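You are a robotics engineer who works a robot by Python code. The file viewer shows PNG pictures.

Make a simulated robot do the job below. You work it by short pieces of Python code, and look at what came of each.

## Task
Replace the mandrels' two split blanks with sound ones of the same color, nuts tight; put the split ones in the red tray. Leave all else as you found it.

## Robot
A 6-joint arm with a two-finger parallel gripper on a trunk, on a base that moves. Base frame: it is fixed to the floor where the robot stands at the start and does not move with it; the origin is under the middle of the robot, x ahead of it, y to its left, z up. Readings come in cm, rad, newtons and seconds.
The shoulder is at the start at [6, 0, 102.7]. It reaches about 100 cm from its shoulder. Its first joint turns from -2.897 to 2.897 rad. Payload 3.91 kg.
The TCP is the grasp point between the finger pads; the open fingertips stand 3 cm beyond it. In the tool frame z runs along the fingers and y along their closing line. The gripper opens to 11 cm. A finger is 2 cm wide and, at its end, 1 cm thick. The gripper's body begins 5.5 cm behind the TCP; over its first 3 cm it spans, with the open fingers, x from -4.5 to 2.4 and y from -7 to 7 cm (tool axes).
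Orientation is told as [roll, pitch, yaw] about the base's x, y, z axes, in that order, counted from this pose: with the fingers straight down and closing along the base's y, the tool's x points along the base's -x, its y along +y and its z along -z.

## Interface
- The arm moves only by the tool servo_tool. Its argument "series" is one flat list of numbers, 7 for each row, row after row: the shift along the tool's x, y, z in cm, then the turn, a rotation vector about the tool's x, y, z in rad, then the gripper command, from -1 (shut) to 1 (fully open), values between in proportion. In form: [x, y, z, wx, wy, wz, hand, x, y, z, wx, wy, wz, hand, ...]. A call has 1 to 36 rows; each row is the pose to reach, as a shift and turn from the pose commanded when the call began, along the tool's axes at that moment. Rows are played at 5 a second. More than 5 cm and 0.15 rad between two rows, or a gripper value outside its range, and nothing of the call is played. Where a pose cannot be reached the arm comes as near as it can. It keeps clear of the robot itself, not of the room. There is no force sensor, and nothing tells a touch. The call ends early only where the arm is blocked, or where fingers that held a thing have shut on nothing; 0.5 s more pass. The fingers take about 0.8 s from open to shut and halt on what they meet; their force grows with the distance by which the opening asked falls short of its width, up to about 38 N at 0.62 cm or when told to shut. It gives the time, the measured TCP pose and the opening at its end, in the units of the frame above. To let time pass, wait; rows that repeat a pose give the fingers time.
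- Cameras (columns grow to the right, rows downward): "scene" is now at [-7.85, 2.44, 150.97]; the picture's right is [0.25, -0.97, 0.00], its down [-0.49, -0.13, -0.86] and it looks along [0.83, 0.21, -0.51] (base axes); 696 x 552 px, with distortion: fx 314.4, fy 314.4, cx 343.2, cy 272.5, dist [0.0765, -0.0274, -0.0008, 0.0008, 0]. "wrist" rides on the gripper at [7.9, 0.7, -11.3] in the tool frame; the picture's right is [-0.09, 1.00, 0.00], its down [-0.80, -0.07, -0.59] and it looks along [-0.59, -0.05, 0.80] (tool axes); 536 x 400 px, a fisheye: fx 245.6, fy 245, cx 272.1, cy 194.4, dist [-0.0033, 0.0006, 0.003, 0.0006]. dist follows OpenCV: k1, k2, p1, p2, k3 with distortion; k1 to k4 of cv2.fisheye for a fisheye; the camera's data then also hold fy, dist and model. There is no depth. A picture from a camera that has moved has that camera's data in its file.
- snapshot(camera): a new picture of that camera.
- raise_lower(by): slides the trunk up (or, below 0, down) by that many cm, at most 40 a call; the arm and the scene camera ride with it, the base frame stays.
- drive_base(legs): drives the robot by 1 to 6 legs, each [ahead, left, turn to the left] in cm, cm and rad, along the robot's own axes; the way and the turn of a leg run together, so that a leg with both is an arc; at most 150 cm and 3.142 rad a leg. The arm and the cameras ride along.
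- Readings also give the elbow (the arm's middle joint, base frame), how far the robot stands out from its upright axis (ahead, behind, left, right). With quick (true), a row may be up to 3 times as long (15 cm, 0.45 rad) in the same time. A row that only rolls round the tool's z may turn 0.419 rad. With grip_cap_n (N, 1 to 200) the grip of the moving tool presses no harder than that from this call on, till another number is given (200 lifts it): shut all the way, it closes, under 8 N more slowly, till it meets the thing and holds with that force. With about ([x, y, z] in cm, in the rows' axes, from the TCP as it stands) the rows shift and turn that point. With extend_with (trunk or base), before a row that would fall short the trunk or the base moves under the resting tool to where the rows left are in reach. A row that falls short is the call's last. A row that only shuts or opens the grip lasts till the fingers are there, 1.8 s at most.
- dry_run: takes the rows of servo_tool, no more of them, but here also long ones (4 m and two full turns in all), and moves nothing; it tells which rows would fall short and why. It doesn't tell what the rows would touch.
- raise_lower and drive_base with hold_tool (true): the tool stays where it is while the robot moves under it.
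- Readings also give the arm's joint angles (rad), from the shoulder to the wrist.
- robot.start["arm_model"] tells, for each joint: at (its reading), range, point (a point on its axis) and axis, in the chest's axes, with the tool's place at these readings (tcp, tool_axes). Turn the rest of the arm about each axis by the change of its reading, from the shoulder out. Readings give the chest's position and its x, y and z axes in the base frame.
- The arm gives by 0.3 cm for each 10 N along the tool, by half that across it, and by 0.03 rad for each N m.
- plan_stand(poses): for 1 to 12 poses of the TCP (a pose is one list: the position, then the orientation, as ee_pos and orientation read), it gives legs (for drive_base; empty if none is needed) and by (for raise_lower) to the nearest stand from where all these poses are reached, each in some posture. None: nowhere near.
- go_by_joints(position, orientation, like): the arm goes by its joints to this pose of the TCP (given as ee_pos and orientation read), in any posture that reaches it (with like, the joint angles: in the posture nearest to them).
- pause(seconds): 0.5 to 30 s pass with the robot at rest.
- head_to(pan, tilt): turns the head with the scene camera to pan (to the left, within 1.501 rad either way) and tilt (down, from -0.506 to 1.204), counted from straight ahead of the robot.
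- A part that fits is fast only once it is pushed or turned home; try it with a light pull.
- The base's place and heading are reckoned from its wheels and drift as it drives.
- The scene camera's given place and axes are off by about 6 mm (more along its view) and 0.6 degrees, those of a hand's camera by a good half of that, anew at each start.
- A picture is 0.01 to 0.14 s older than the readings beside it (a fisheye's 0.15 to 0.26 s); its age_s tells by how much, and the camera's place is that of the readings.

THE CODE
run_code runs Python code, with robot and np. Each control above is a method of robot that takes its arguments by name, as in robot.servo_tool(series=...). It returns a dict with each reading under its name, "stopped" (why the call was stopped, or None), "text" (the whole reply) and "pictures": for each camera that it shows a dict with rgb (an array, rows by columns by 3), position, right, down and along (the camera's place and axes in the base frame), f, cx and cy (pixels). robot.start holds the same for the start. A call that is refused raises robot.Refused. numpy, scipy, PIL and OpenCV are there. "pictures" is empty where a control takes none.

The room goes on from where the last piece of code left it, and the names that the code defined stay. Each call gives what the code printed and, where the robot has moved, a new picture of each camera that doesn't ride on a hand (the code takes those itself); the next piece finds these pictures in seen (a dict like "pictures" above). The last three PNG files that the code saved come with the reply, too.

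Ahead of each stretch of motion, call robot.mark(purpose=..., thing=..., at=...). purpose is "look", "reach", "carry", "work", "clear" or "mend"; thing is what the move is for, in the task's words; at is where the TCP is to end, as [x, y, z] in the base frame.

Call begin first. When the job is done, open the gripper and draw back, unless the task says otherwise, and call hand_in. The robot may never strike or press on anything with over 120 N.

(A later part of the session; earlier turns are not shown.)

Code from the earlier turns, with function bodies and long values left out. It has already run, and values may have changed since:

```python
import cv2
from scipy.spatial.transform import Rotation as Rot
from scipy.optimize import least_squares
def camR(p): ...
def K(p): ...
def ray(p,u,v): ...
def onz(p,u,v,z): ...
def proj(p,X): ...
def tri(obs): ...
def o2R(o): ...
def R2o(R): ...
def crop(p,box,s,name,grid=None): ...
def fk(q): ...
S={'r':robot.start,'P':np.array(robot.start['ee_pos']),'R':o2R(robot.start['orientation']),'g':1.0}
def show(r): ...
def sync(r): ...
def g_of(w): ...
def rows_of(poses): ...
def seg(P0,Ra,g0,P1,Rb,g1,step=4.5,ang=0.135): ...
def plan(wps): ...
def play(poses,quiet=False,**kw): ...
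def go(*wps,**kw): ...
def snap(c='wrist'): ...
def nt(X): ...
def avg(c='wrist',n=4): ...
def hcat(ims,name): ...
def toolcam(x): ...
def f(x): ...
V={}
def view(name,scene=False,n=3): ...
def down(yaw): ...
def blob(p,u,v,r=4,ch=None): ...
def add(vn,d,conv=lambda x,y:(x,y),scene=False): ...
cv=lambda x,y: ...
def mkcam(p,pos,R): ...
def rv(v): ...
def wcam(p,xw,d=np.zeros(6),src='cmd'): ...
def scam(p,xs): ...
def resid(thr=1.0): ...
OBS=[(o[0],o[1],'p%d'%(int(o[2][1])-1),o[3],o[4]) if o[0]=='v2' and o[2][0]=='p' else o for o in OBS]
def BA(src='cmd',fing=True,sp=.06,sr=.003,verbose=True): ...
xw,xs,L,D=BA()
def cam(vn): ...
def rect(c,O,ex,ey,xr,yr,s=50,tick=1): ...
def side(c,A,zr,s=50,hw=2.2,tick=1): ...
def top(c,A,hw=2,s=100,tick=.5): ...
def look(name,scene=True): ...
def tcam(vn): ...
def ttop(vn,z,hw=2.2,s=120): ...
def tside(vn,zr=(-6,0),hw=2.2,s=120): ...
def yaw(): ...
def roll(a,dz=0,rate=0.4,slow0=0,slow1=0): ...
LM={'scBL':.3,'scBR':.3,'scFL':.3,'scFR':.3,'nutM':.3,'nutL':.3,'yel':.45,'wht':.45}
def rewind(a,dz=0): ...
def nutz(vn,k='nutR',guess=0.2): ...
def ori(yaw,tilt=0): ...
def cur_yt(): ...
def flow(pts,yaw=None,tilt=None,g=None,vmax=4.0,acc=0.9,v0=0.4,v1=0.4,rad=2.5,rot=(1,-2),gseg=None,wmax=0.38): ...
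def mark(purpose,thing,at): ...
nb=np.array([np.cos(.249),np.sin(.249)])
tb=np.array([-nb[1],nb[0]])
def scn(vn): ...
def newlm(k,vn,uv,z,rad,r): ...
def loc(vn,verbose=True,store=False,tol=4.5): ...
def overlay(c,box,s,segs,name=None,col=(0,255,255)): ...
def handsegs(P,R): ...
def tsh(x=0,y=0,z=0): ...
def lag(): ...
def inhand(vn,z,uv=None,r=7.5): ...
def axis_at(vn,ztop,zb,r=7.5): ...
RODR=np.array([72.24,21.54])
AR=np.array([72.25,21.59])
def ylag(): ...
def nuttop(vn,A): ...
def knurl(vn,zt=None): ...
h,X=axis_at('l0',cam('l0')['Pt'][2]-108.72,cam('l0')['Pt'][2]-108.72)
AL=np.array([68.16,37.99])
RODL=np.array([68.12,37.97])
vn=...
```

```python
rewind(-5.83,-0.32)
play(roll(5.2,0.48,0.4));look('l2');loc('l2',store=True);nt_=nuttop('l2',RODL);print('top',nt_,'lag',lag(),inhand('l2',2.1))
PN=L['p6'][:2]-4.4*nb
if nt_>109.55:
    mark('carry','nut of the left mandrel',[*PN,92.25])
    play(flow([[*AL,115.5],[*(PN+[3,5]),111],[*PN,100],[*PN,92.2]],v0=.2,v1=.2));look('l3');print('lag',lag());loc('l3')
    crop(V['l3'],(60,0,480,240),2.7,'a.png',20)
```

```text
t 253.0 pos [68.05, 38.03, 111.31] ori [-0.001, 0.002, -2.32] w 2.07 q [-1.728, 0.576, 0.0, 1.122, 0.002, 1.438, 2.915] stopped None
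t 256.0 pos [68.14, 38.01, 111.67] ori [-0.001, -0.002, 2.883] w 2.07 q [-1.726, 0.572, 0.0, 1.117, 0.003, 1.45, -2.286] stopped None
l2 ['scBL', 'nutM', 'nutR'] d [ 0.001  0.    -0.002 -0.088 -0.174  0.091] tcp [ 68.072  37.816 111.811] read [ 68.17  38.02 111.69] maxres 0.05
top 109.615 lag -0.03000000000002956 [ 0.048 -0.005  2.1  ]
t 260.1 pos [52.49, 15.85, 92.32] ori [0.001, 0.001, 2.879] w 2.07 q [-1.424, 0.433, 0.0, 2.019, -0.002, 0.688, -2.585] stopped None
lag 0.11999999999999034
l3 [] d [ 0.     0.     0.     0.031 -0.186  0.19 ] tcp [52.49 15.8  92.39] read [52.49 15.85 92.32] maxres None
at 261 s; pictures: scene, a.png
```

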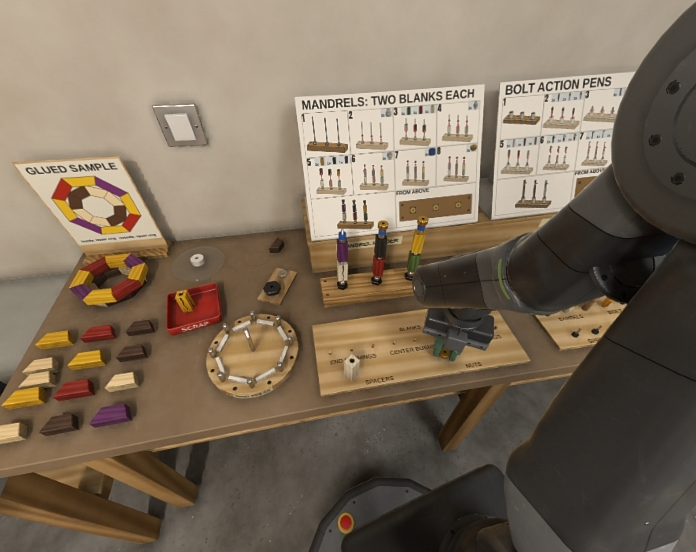

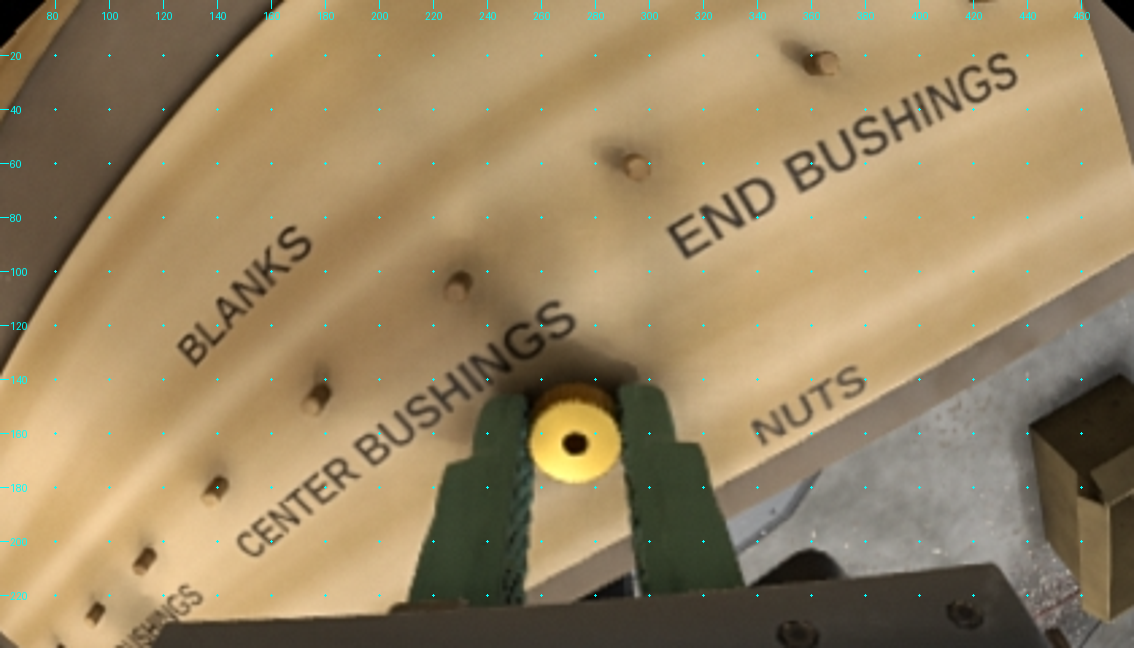

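```python
mark('clear','nut of the left mandrel',[*PN,97])
go(dict(g=g_of(3.6)));look('l4');loc('l4');print(inhand('l4',2.1))
AL=np.array([68.17,38.04])
mark('reach','spacer of the left mandrel',[*AL,109.28])
play(flow([[*PN,100],[*(PN+[4,6]),112],[*AL,114.5],[*AL,109.28]],g=g_of(3.1),v1=.25));look('l5');loc('l5',store=True)
def rodtip(vn,guess):
    c=dict(cam(vn));c['rgb']=255-c['rgb'];u=blob(c,*proj(c,np.r_[guess,108.3]),5.5,2);return u,onz(c,*u,108.3)
print(rodtip('l5',RODL))
hcat([ttop('l5',2.0,1.8),crop(V['l5'],(225,90,320,200),5,None,10),side(scn('l5'),PN,(87,92),80,2.5,.5)],'a.png')
```

```text
t 261.2 pos [52.45, 15.9, 92.28] ori [0.001, 0.001, 2.879] w 3.54 q [-1.422, 0.436, 0.0, 2.021, -0.003, 0.682, -2.585] stopped None
l4 [] d [ 0.     0.     0.    -0.009 -0.136  0.18 ] tcp [52.45 15.85 92.38] read [52.45 15.9  92.31] maxres None
[-0.029 -0.041  2.1  ]
t 265.5 pos [68.14, 38.09, 109.27] ori [-0.001, 0.001, 2.879] w 3.29 q [-1.728, 0.59, 0.0, 1.159, -0.002, 1.389, -2.281] stopped None
l5 ['scBL', 'nutM'] d [-0.001 -0.004 -0.002 -0.064 -0.176  0.119] tcp [ 68.106  37.864 109.399] read [ 68.11  38.09 109.24] maxres 0.04
(array([272.057, 174.151]), array([ 68.07 ,  37.925, 108.3  ]))
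tan elev at (87, 92) [np.float64(1.58), np.float64(1.45)]
at 266 s; pictures: scene, a.png
```

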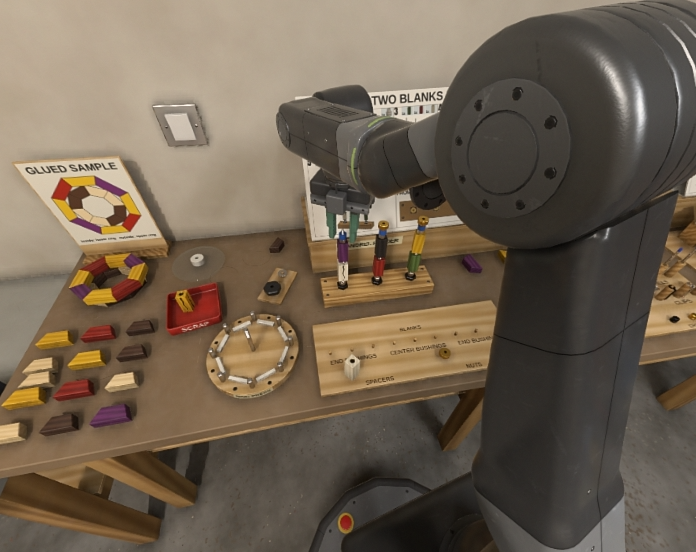

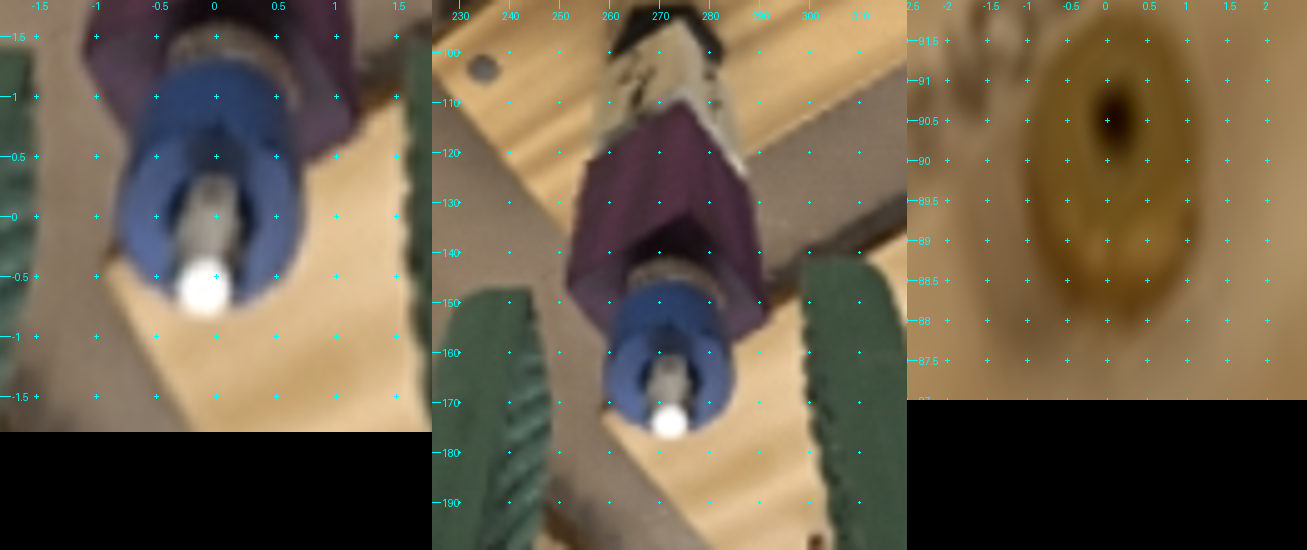

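```python
go(dict(g=-1),grip_cap_n=20);look('l6');loc('l6');print(rodtip('l6',RODL))
PS=L['p4'][:2]-4.4*nb
mark('carry','spacer of the left mandrel',[*PS,92.0])
play(flow([[*AL,114.5],[*(PS+[4,3]),111],[*PS,100],[*PS,91.98]],v0=.25,v1=.2,rad=2));look('l7');print('lag',lag());loc('l7')
hcat([top(cam('l5'),np.r_[RODL,105.25],2,100),top(cam('l1_1'),np.r_[RODL,99.2],2,100),top(cam('l0'),np.r_[RODL,99.2],2,100)],'a.png')
crop(V['l7'],(60,0,480,240),2.7,'b.png',20)
hcat([top(cam(k),np.r_[RODL,94.0],2,100) for k in('l5','l1_1','l0')],'c.png')
```

```text
t 267.4 pos [68.14, 38.11, 109.3] ori [0.003, 0.002, 2.879] w 1.43 q [-1.73, 0.592, 0.0, 1.157, -0.005, 1.391, -2.279] stopped None
l6 ['scBL', 'nutM', 'nutR'] d [ 0.018 -0.015  0.001 -0.339 -0.479 -0.379] tcp [ 67.831  37.561 108.901] read [ 68.14  38.11 109.3 ] maxres 0.19
(array([272.272, 174.361]), array([ 68.07 ,  37.523, 108.3  ]))
t 271.4 pos [50.25, 24.88, 92.15] ori [0.003, 0.001, 2.879] w 1.43 q [-1.703, 0.438, 0.0, 2.026, -0.007, 0.677, -2.302] stopped None
lag 0.1700000000000017
l7 [] d [0.    0.    0.    0.041 0.02  0.24 ] tcp [50.28 24.84 92.22] read [50.28 24.89 92.15] maxres None
at 272 s; pictures: scene, a.png, b.png, c.png
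```

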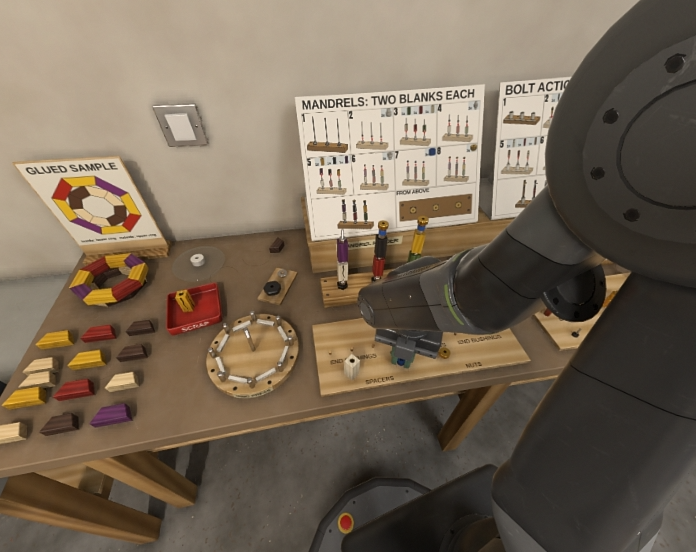

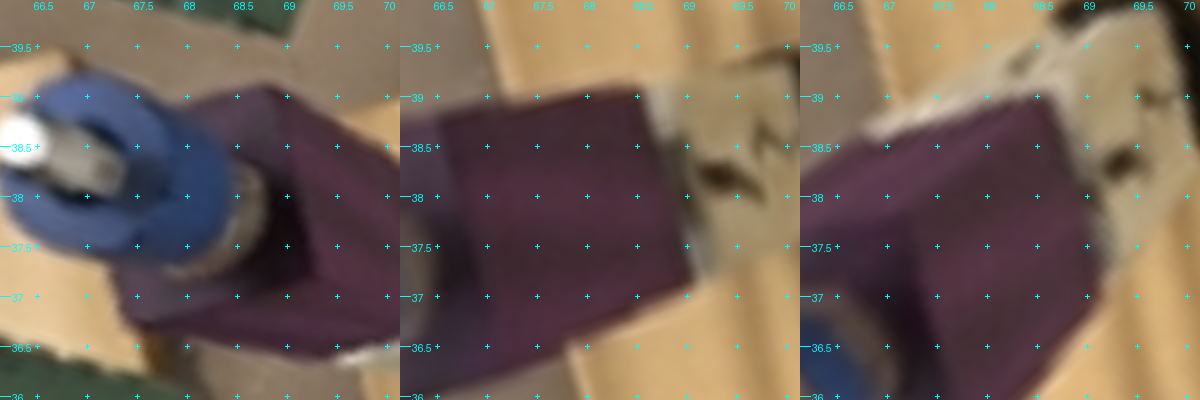

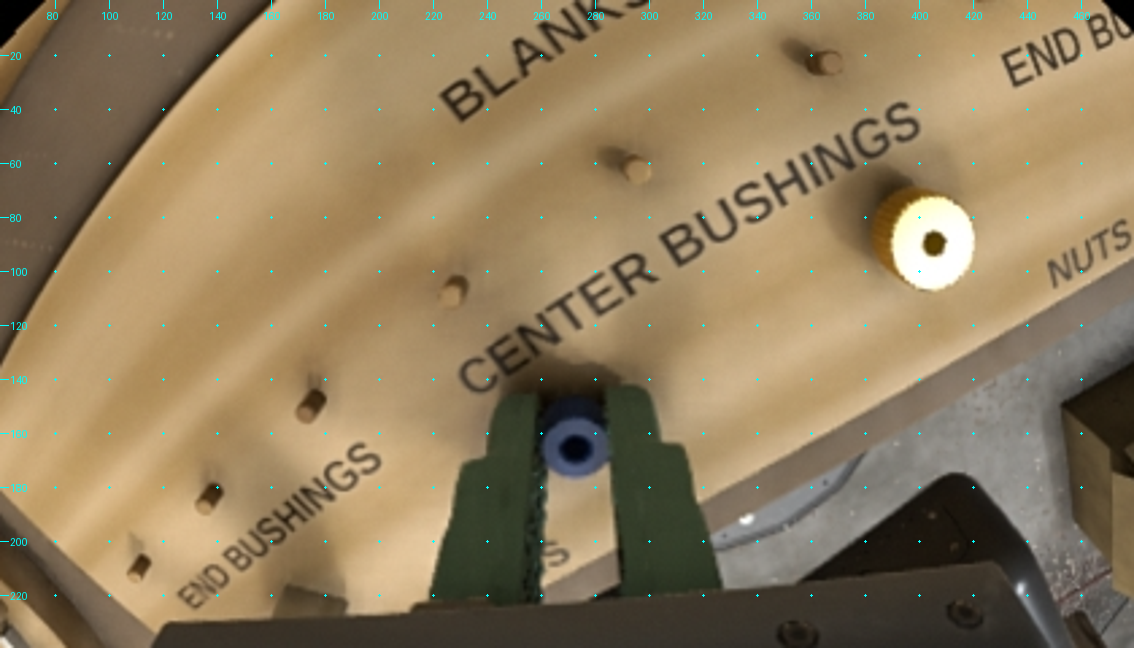

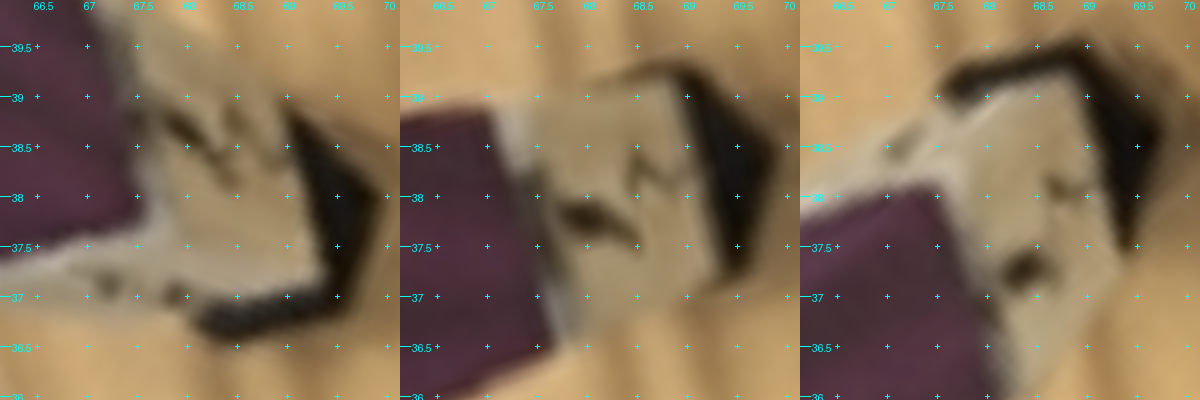

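```python
mark('clear','spacer of the left mandrel',[*PS,97])
go(dict(p=[*PS,92.08]),dict(g=g_of(3.1)));look('l8');loc('l8');print(inhand('l8',2.0))
mark('reach','purple blank',[*AL,105.7])
play(flow([[*PS,100],[*(PS+[5,4]),112],[*AL,114.5],[*AL,105.7]],yaw=3.39,g=g_of(4.0),v1=.3));look('l9');loc('l9',store=True)
hcat([ttop('l9',0.5,2.4),crop(V['l9'],(200,70,350,230),4,None,10)],'a.png')
```

```text
t 272.8 pos [50.26, 24.84, 92.1] ori [-0.003, -0.002, 2.878] w 3.14 q [-1.696, 0.44, 0.0, 2.025, 0.005, 0.675, -2.316] stopped None
l8 [] d [ 0.     0.     0.     0.031 -0.03   0.1  ] tcp [50.27 24.79 92.18] read [50.27 24.84 92.11] maxres None
[-0.066  0.015  2.   ]
t 277.1 pos [68.18, 37.97, 105.67] ori [0.004, -0.003, -2.894] w 3.93 q [-1.728, 0.621, 0.0, 1.215, -0.002, 1.307, -2.793] stopped None
l9 ['scBL', 'scBR', 'nutM'] d [-0.004 -0.    -0.003 -0.032 -0.157  0.139] tcp [ 68.138  37.883 105.839] read [ 68.2   37.98 105.69] maxres 0.03
at 278 s; pictures: scene, a.png
```

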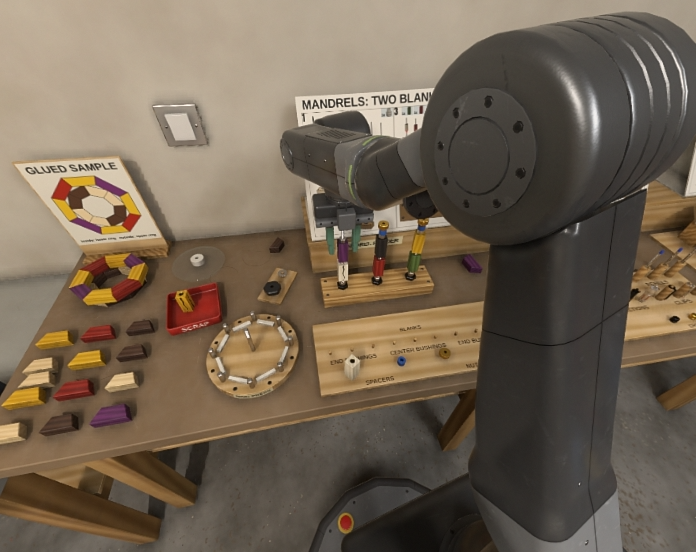

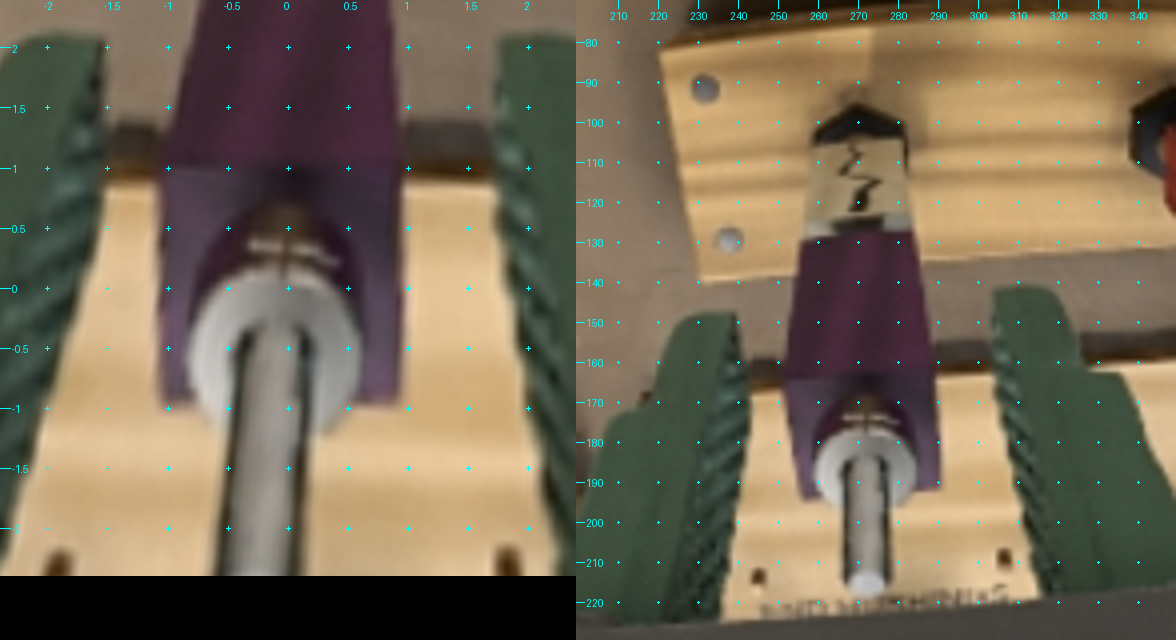

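```python
go(dict(g=-1));look('l10');loc('l10',store=True);print(rodtip('l9',RODL),rodtip('l10',RODL))
PP=L['p1'][:2]+3.6*nb-.3*tb
mark('carry','purple blank',[*PP,94.55])
play(flow([[*AL,117.5],[*(PP+[5,-.7]),115],[*PP,103],[*PP,94.5]],v0=.25,v1=.2,acc=.5,rad=2,vmax=3.2));look('l11');print('lag',lag());loc('l11')
hcat([ttop('l10',0.55,1.8),ttop('l11',0.55,1.8),side(scn('l11'),RODL,(91,110),35,2.5,1)],'a.png')
crop(V['l11'],(0,0,536,260),2.3,'b.png',20)
```

```text
t 279.2 pos [68.19, 38.02, 105.67] ori [0.003, -0.005, -2.894] w 2.09 q [-1.728, 0.623, 0.0, 1.213, 0.0, 1.307, -2.793] stopped None
l10 ['scBL', 'scBR', 'nutM'] d [-0.001  0.    -0.002 -0.045 -0.129  0.118] tcp [ 68.125  37.911 105.818] read [ 68.19  38.02 105.67] maxres 0.02
(array([271.976, 215.559]), array([ 68.071,  37.943, 108.3  ])) (array([272.874, 215.941]), array([ 68.06 ,  37.924, 108.3  ]))
t 284.7 pos [54.71, 39.68, 94.62] ori [0.003, -0.003, -2.894] w 2.09 q [-1.93, 0.569, 0.0, 1.681, 0.0, 0.892, -2.59] stopped None
lag 0.12000000000000455
l11 [] d [ 0.     0.     0.     0.025 -0.133  0.19 ] tcp [54.71 39.64 94.69] read [54.71 39.69 94.62] maxres None
tan elev at (91, 110) [np.float64(1.14), np.float64(0.76)]
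at 285 s; pictures: scene, a.png, b.png
```

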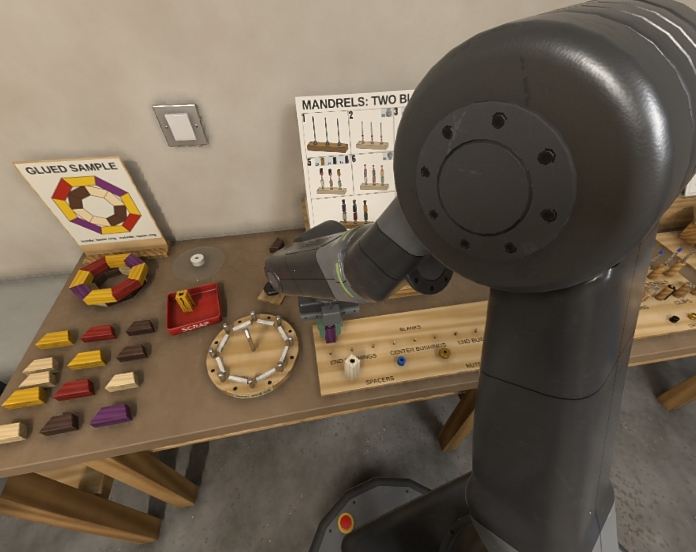

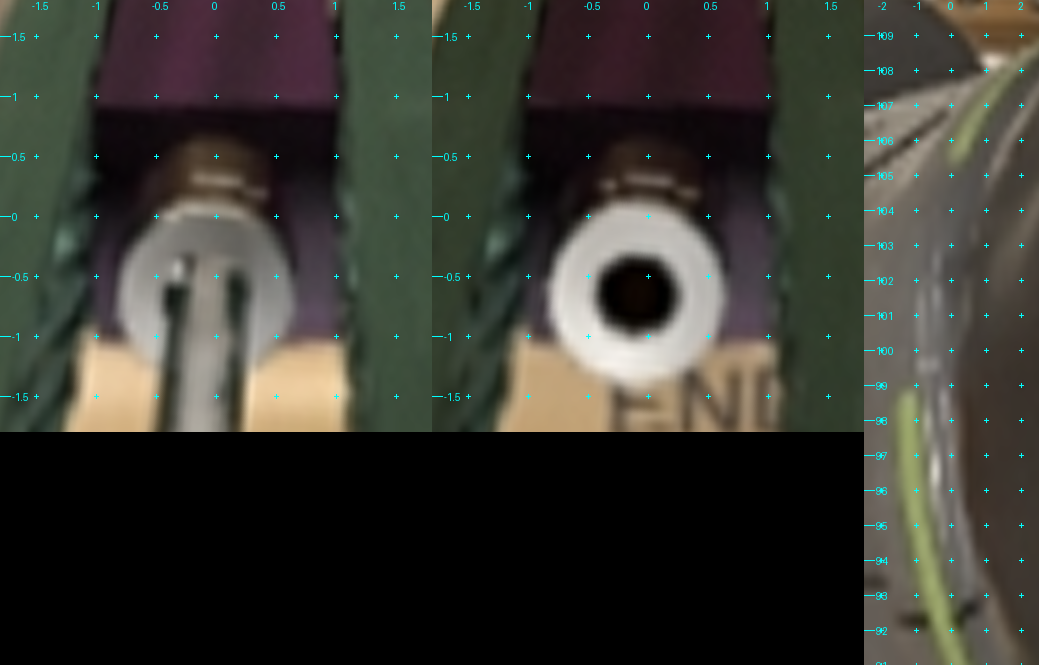

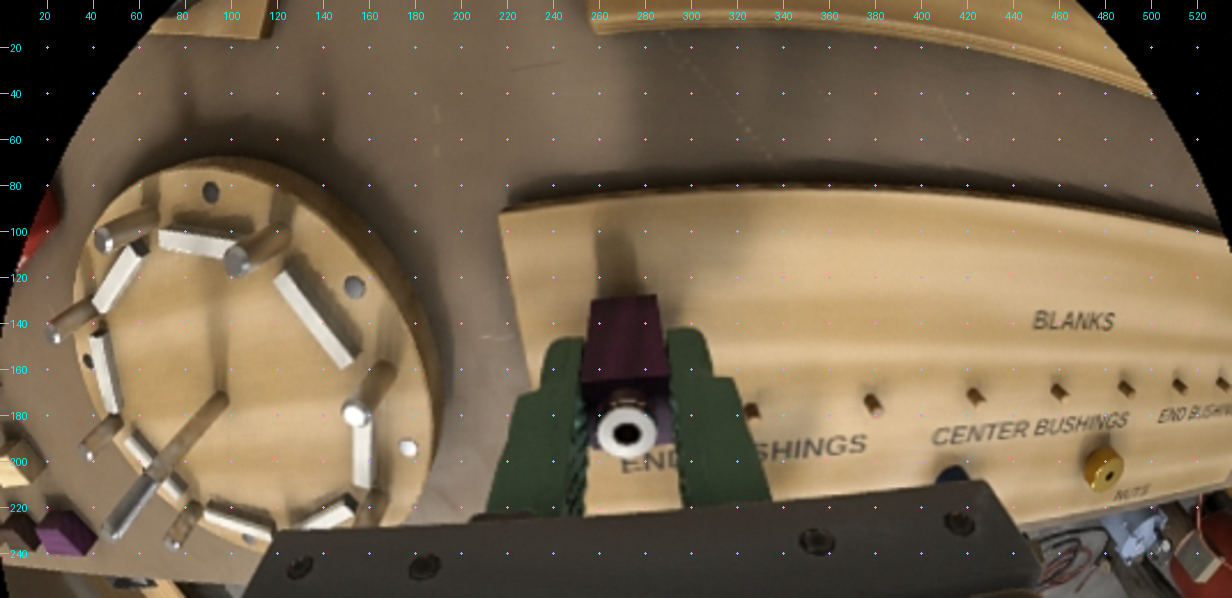

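```python
mark('clear','purple blank',[*PP,101])
go(dict(p=[*PP,94.6]),dict(g=g_of(4.0)));look('l12');loc('l12');print(inhand('l11',-.27,r=9),inhand('l12',-.27,r=9))
CP=np.array(S['r']['chest position']);CR=np.array(S['r']['chest axes']).T
def ik(P,R,q0=None):
    q0=np.array(S['r']['joint angles'] if q0 is None else q0,float)
    def f(q):
        p,Rr,_=fk(q);return np.r_[CP+CR@p-P,30*Rot.from_matrix(CR@Rr@R.T).as_rotvec(),q[2]]
    s=least_squares(f,q0);return s.x,np.linalg.norm(s.fun)
print(ik(S['P'],S['R']))
TL=.5
def tp(X,off,yaw,tilt=TL): return np.array(X,float)-ori(yaw,tilt)@np.array(off,float)
OB=[-.55,0,3.0];OW=[0,0,2.0]
for nm,X,off,y in [('cb',[*RODL,99.55],OB,2.9),('cb',[*RODL,99.55],OB,3.2),('cb up',[*RODL,111],OB,3.2),('w',[*RODL,97.7],OW,3.39),('w',[*RODL,97.7],OW,3.3),('w up',[*RODL,115],OW,3.39),('tray',[59.45,68.9,92],OW,3.39),('snd',[*L['wht'][:2],92.6],OW,2.51),('p4',[*L['p4'][:2],89.8],OB,2.9),('p5',[*L['p5'][:2],89.8],OB,2.9),('p4 up',[*L['p4'][:2],105],OB,2.9)]:
    print(nm,y,tp(X,off,y),*ik(tp(X,off,y),ori(y,TL)))
```

```text
t 286.9 pos [54.76, 39.63, 94.63] ori [0.004, -0.003, -2.894] w 3.98 q [-1.93, 0.569, 0.0, 1.681, -0.002, 0.894, -2.59] stopped None
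l12 [] d [ 0.     0.     0.     0.075 -0.183  0.1  ] tcp [54.76 39.59 94.7 ] read [54.76 39.64 94.63] maxres None
[-0.074 -0.039 -0.27 ] [-0.126 -0.1   -0.27 ]
(array([-1.933,  0.57 , -0.   ,  1.68 ,  0.   ,  0.89 , -2.589]), np.float64(1.154363630947967e-14))
cb 2.9 [ 67.192  38.199 102.446] [-1.874  0.546 -0.     1.633 -0.613  0.767 -1.751] 1.1180775891763278e-13
cb 3.2 [ 67.166  37.914 102.446] [-1.832  0.506  0.     1.685 -0.529  0.604 -2.113] 2.7023212005391338e-14
cb up 3.2 [ 67.166  37.914 113.896] [-1.841  0.371 -0.     1.488 -0.377  0.908 -2.313] 3.643637656845922e-14
w 3.39 [67.191 37.734 99.455] [-1.797  0.538  0.     1.732 -0.462  0.45  -2.35 ] 7.213128304922908e-14
w 3.3 [67.173 37.819 99.455] [-1.811  0.545 -0.     1.733 -0.541  0.481 -2.186] 7.024993989366492e-14
w up 3.39 [ 67.191  37.734 116.755] [-1.807  0.33   0.     1.435 -0.25   0.929 -2.609] 2.368243830835693e-14
tray 3.39 [58.521 68.664 93.755] [-2.287  0.927 -0.     1.219 -0.581  0.759 -1.854] 1.3874777465911478e-11
snd 2.51 [46.284 35.079 94.355] [-2.256  0.472  0.     2.114 -0.72   0.797 -0.81 ] 4.797304887783066e-11
p4 2.9 [53.576 26.133 92.696] [-1.715  0.454 -0.     2.307 -1.505  0.36  -0.881] 3.235403462010299e-14
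p5 2.9 [54.71  21.713 92.696] [-1.504  0.439 -0.     2.334 -1.752  0.284 -0.828] 1.862115082845948e-12
p4 up 2.9 [ 53.576  26.133 107.896] [-1.888  0.086  0.     2.038 -0.584  0.819 -1.781] 3.468949768418734e-13
at 287 s; pictures: scene
```

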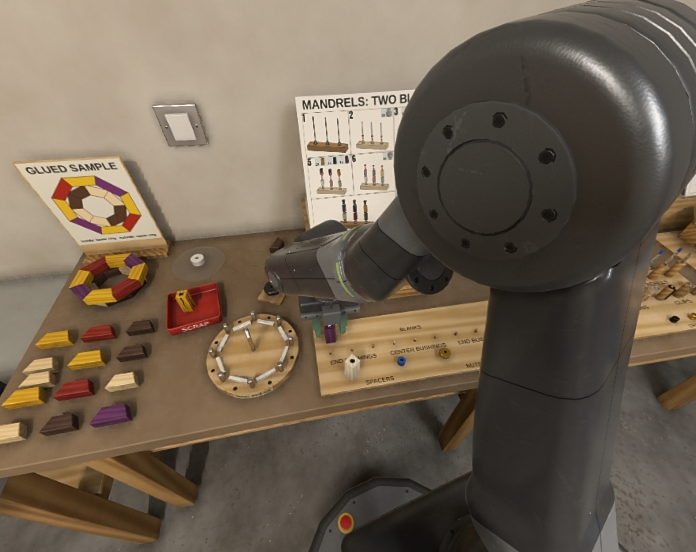

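```python
YB=3.0
T=tp([*AL,99.55],OB,YB)
mark('reach','centre bushing',T)
play(flow([[*PP,101.5],[62,39,105.5],T+[0,0,3],T+[0,0,.9]],yaw=YB,tilt=TL,g=g_of(3.2),rot=(1,2),v1=.25));look('l13');loc('l13',tol=6,store=True)
c=cam('l13')
crop(V['l13'],(100,0,500,240),3,'a.png',20)
hcat([top(c,np.r_[RODL,100.0],2.5,100),crop(scn('l13'),(300,180,380,300),6,None,10)],'b.png')
```

```text
t 290.4 pos [67.18, 38.17, 103.31] ori [0.003, 0.499, 3.004] w 3.26 q [-1.861, 0.517, 0.0, 1.642, -0.583, 0.731, -1.883] stopped None
l13 ['scFL', 'scFR', 'nutM'] d [-0.017 -0.003  0.001 -0.197 -0.004  0.293] tcp [ 67.027  38.17  103.639] read [ 67.17  38.16 103.32] maxres 0.12
at 291 s; pictures: scene, a.png, b.png
```

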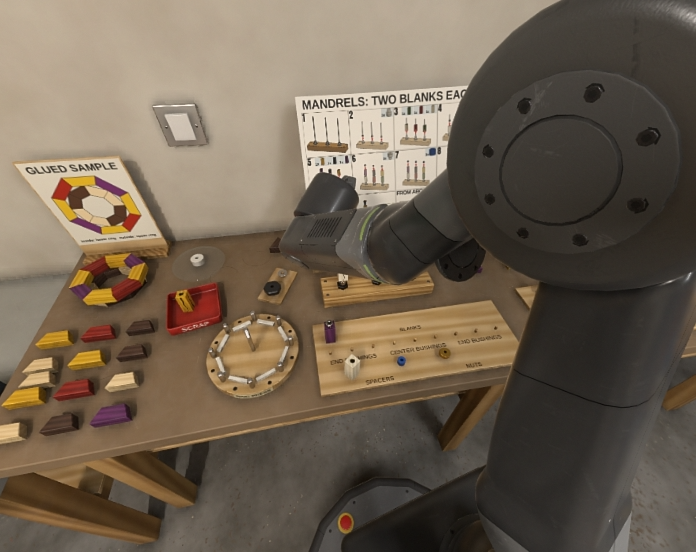

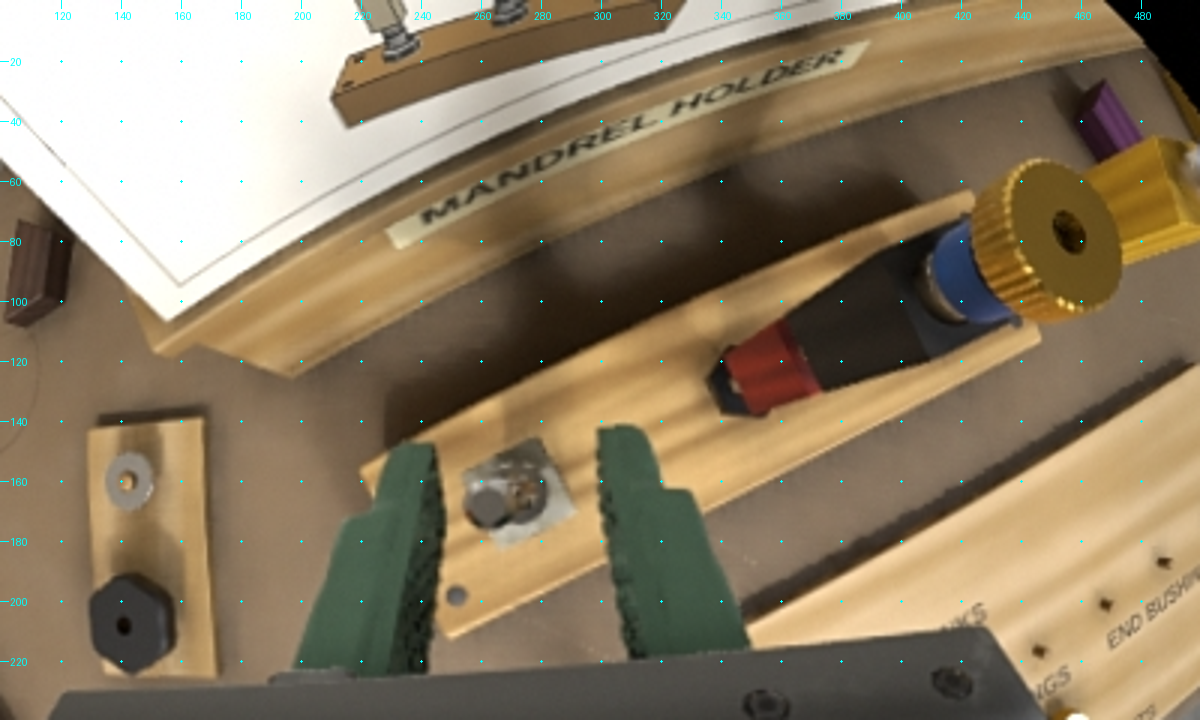

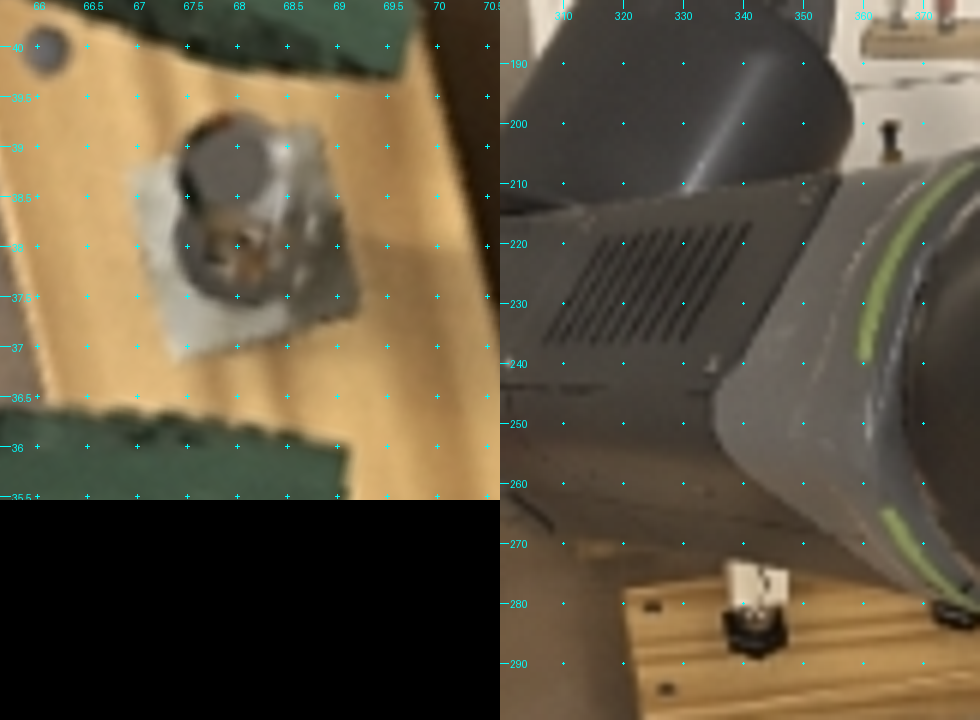

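```python
OBS=[o for o in OBS if not(o[0]=='l13' and o[2]=='scFR')]
RODL=np.array([68.07,37.93]);L['tipL']=np.r_[RODL,108.3]
def locm(vn,ob):
    p=V[vn];d0=np.r_[Rot.from_matrix(p['Rm']@p['R'].T).as_rotvec()*.5,p['Pm']-p['P']+[-.03,-.08,.1]]
    def f(d):
        c=wcam(p,xw,d)
        return np.r_[np.ravel([(proj(c,L[k])-uv)/(.2+.02*245/np.linalg.norm(L[k]-c['position'])) for k,uv in ob]),(d[:3]-d0[:3])/.004,(d[3:]-d0[3:])/.15]
    s=least_squares(f,d0);D[vn]=s.x;print(vn,'d',s.x,'tcp',p['P']+s.x[3:],'read',p['Pm'],'res',s.fun[:-6]);return s.x
p=V['l13']
locm('l13',[('scFL',blob(p,251.7,198.2,5.5)),('nutM',np.array([455.8,77.0])),('tipL',np.array([261.5,167.5]))])
c=cam('l13')
print('corner',c['Pt']+c['Rt']@[-1,0,3],'OB',c['Pt']+c['Rt']@OB)
circ=lambda C,r:[np.array(C)+[r*np.cos(a),r*np.sin(a),0] for a in np.linspace(0,6.283,33)]
sq=lambda C,h,t:[np.array(C)+[h*1.414*np.cos(t+a),h*1.414*np.sin(t+a),0] for a in np.pi/4+np.arange(5)*np.pi/2]
hcat([overlay(c,(240,135,305,205),9,[circ(L['tipL'],.22),circ([*RODL,100],.675),sq([*RODL,99.2],1.02,.25)]),overlay(c,(410,40,485,115),8,[circ(L['nutM'],.29),circ(L['nutM'],1.0)])],'a.png')
c=cam('v32')
hcat([side(c,L['nutM'],(96,103),100,2.2,.5),side(c,RODR,(96,103),100,2.2,.5),side(scn('v31'),RODR,(96,103),100,2.2,.5)],'b.png')
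```

```text
l13 d [ 0.    -0.001  0.003 -0.183 -0.207  0.149] tcp [ 67.041  37.968 103.495] read [ 67.17  38.16 103.32] res [-0.257 -0.083 -0.018 -0.402  0.418  0.53 ]
corner [ 67.598  37.891 100.383] OB [ 67.989  37.836 100.599]
tan elev at (96, 103) [np.float64(0.76), np.float64(0.2)]
tan elev at (96, 103) [np.float64(1.16), np.float64(0.3)]
tan elev at (96, 103) [np.float64(0.94), np.float64(0.81)]
at 291 s; pictures: a.png, b.png
```

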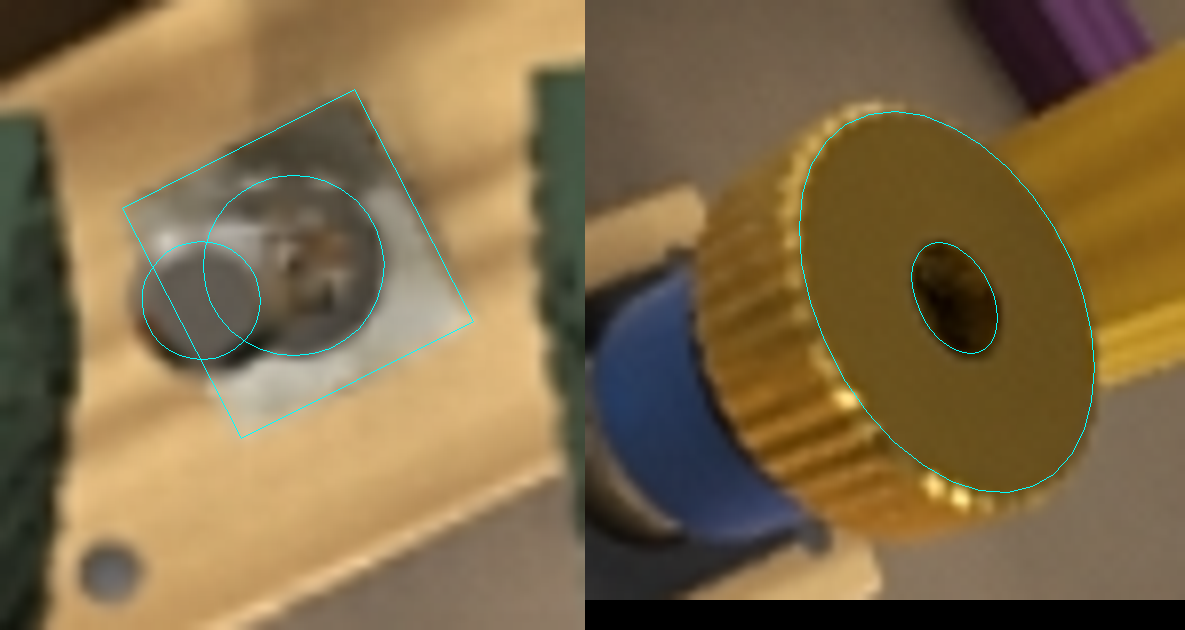

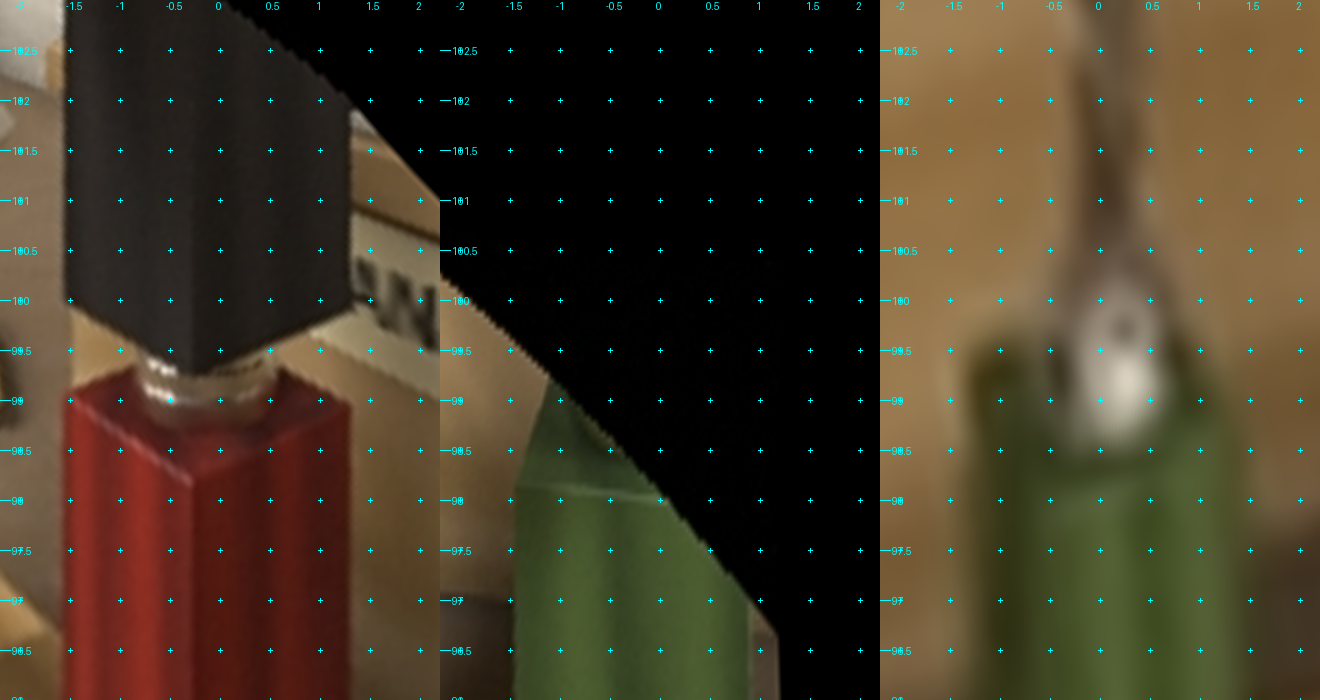

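```python
go(dict(p=S['P']+[.01,.09,-1.1],step=.3));
go(dict(g=-1),grip_cap_n=25);look('l14');print('lag',lag())
hcat([crop(V['l14'],(235,130,310,215),8,None,10),crop(V['l14'],(430,25,510,110),8,None,10)],'a.png')
```

```text
t 292.0 pos [67.48, 38.12, 102.21] ori [0.003, 0.499, 3.005] w 3.26 q [-1.859, 0.536, 0.0, 1.653, -0.602, 0.705, -1.861] stopped None
t 293.2 pos [67.45, 38.14, 102.24] ori [0.003, 0.498, 3.004] w 1.98 q [-1.859, 0.534, 0.0, 1.653, -0.597, 0.709, -1.866] stopped None
lag 0.0035682680965578584
at 294 s; pictures: scene, a.png
```

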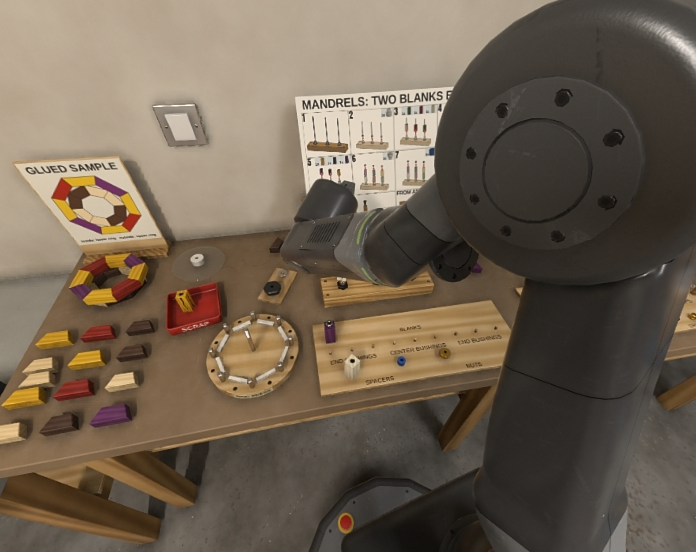

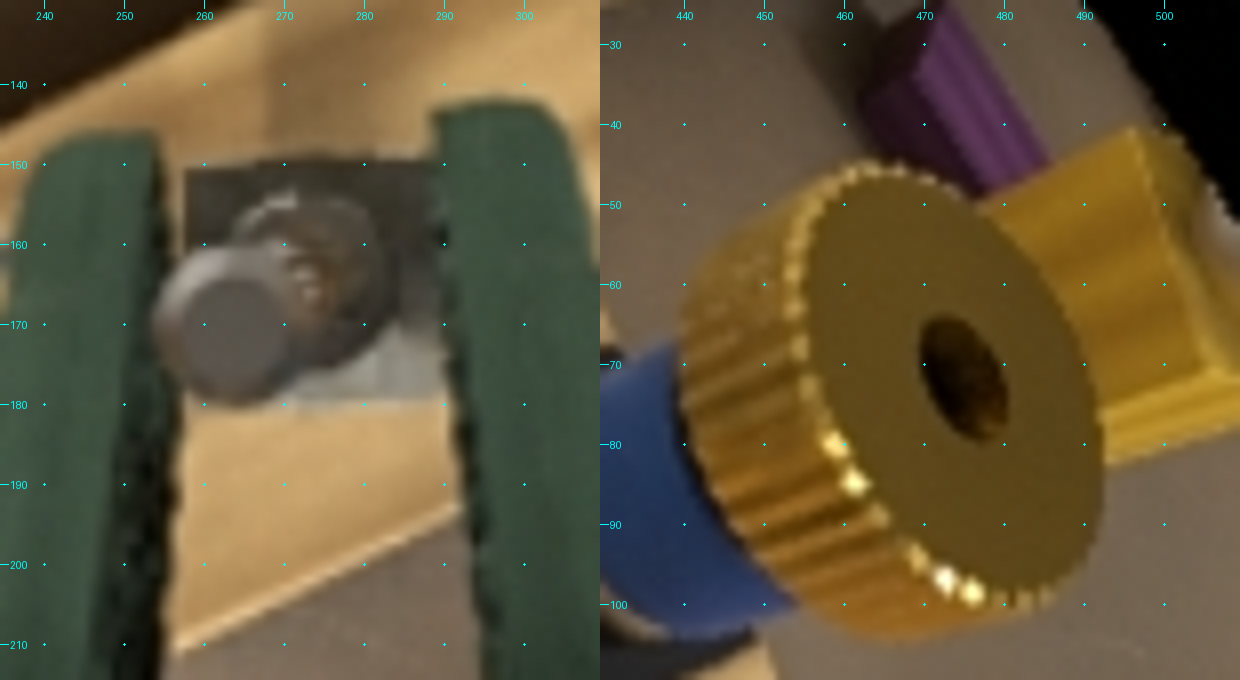

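```python
L['wtop']=np.r_[RODL,99.15]
locm('l14',[('wtop',np.array([273.6,165.0])),('nutM',np.array([475,71.5])),('tipL',np.array([263.3,170.4]))])
c=cam('l14');print('corner',c['Pt']+c['Rt']@[-1,0,3],'OB',c['Pt']+c['Rt']@OB,S['P'])
crop(V['l14'],(100,0,536,240),2.8,'a.png',20)
```

```text
l14 d [-0.002 -0.001  0.003 -0.111 -0.194  0.167] tcp [ 67.123  38.071 102.414] read [ 67.43  38.15 102.25] res [ 0.077  0.023  0.025 -0.156  0.027  0.441]
corner [67.682 37.986 99.303] OB [68.073 37.932 99.519] [ 67.234  38.265 102.246]
at 294 s; pictures: a.png
```

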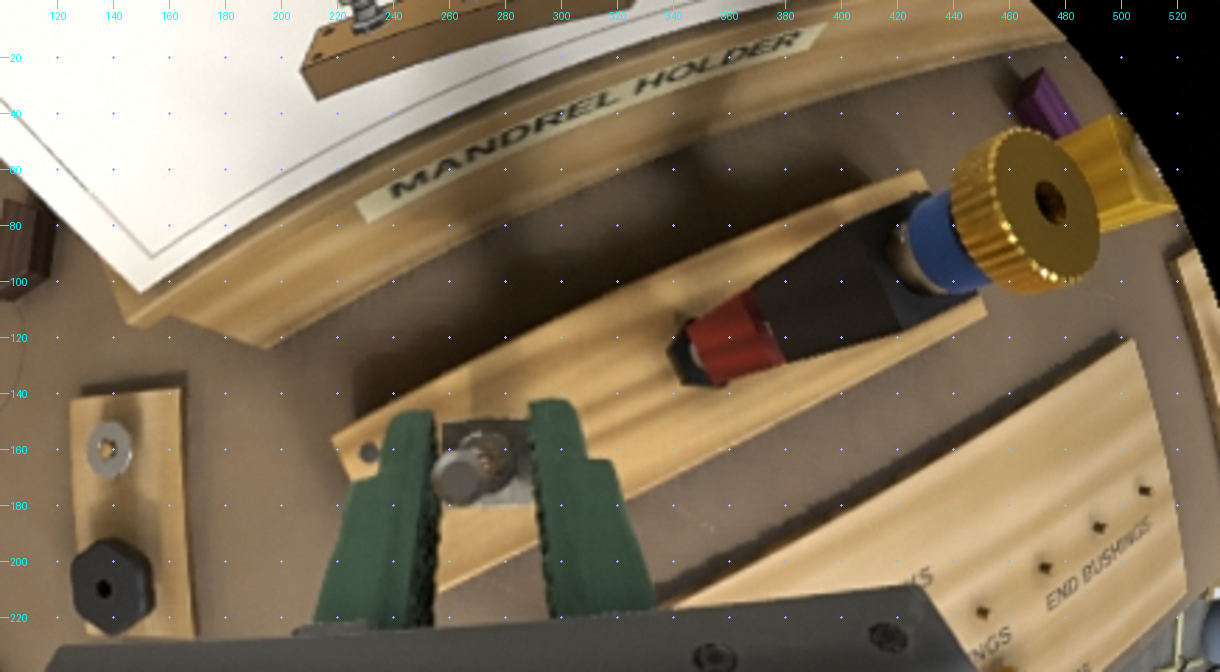

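```python
mark('mend','centre bushing',S['P']+[0,0,.3])
go(dict(g=g_of(2.8)),dict(p=S['P']+[-.03,0,.3]));go(dict(g=-1));look('l15')
hcat([crop(V['l15'],(235,130,310,215),8,None,10),crop(V['l15'],(430,25,510,110),8,None,10)],'a.png')
```

```text
t 294.9 pos [67.3, 38.28, 102.58] ori [0.006, 0.498, 3.006] w 2.81 q [-1.862, 0.531, 0.0, 1.646, -0.592, 0.719, -1.871] stopped None
t 296.1 pos [67.28, 38.23, 102.55] ori [0.003, 0.504, 3.003] w 1.31 q [-1.862, 0.529, 0.0, 1.655, -0.604, 0.709, -1.857] stopped None
at 297 s; pictures: scene, a.png
```

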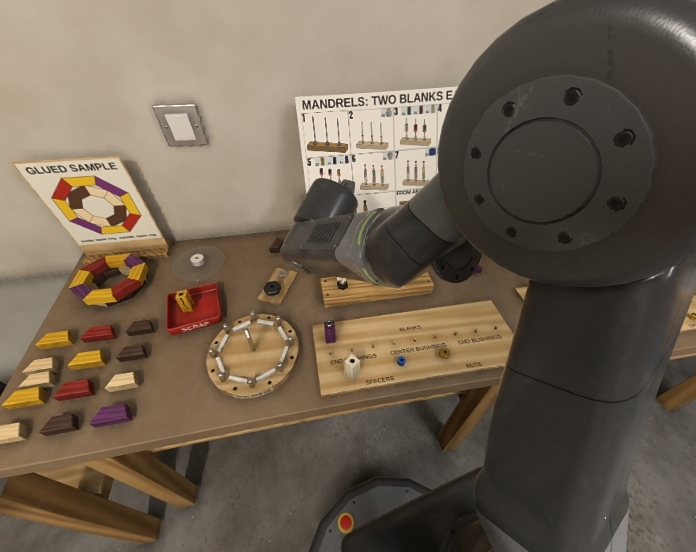

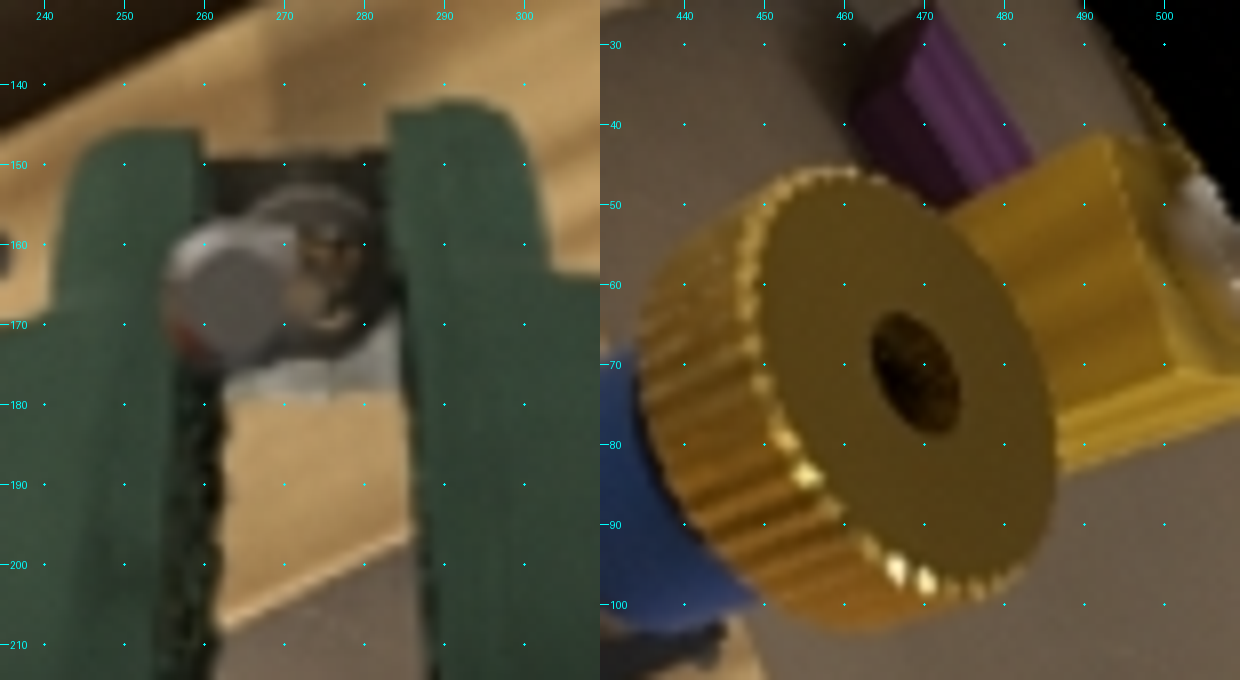

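```python
locm('l15',[('wtop',np.array([273.8,164.0])),('nutM',np.array([469,71.2])),('tipL',np.array([264,166.8]))])
c=cam('l15');CBoff=c['Rt'].T@(np.r_[RODL,100.0]-c['Pt']);print('collar top in tool',CBoff)
TB=S['P'].copy()
PC=L['p5'][:2]+[-.1,.05]
mark('carry','centre bushing',tp([*PC,90.3],CBoff,2.55))
play(flow([TB+[0,0,10.6]],v0=.2,v1=.3,acc=.15,vmax=1.0));look('l16')
crop(V['l16'],(100,0,536,240),2.8,'a.png',20)
hcat([crop(V['l16'],(235,130,310,215),8,None,10),crop(scn('l16'),(300,180,380,300),6,None,10)],'b.png')
```

```text
l15 d [-0.002 -0.004  0.002 -0.158 -0.173  0.188] tcp [ 67.046  38.092 102.735] read [ 67.27  38.23 102.55] res [ 0.172 -0.178  0.072 -0.161 -0.032  0.487]
collar top in tool [-0.415  0.014  2.895]
t 300.3 pos [67.19, 38.23, 113.16] ori [0.002, 0.504, 3.003] w 1.3 q [-1.871, 0.408, 0.0, 1.473, -0.466, 0.974, -2.054] stopped None
at 301 s; pictures: scene, a.png, b.png
```

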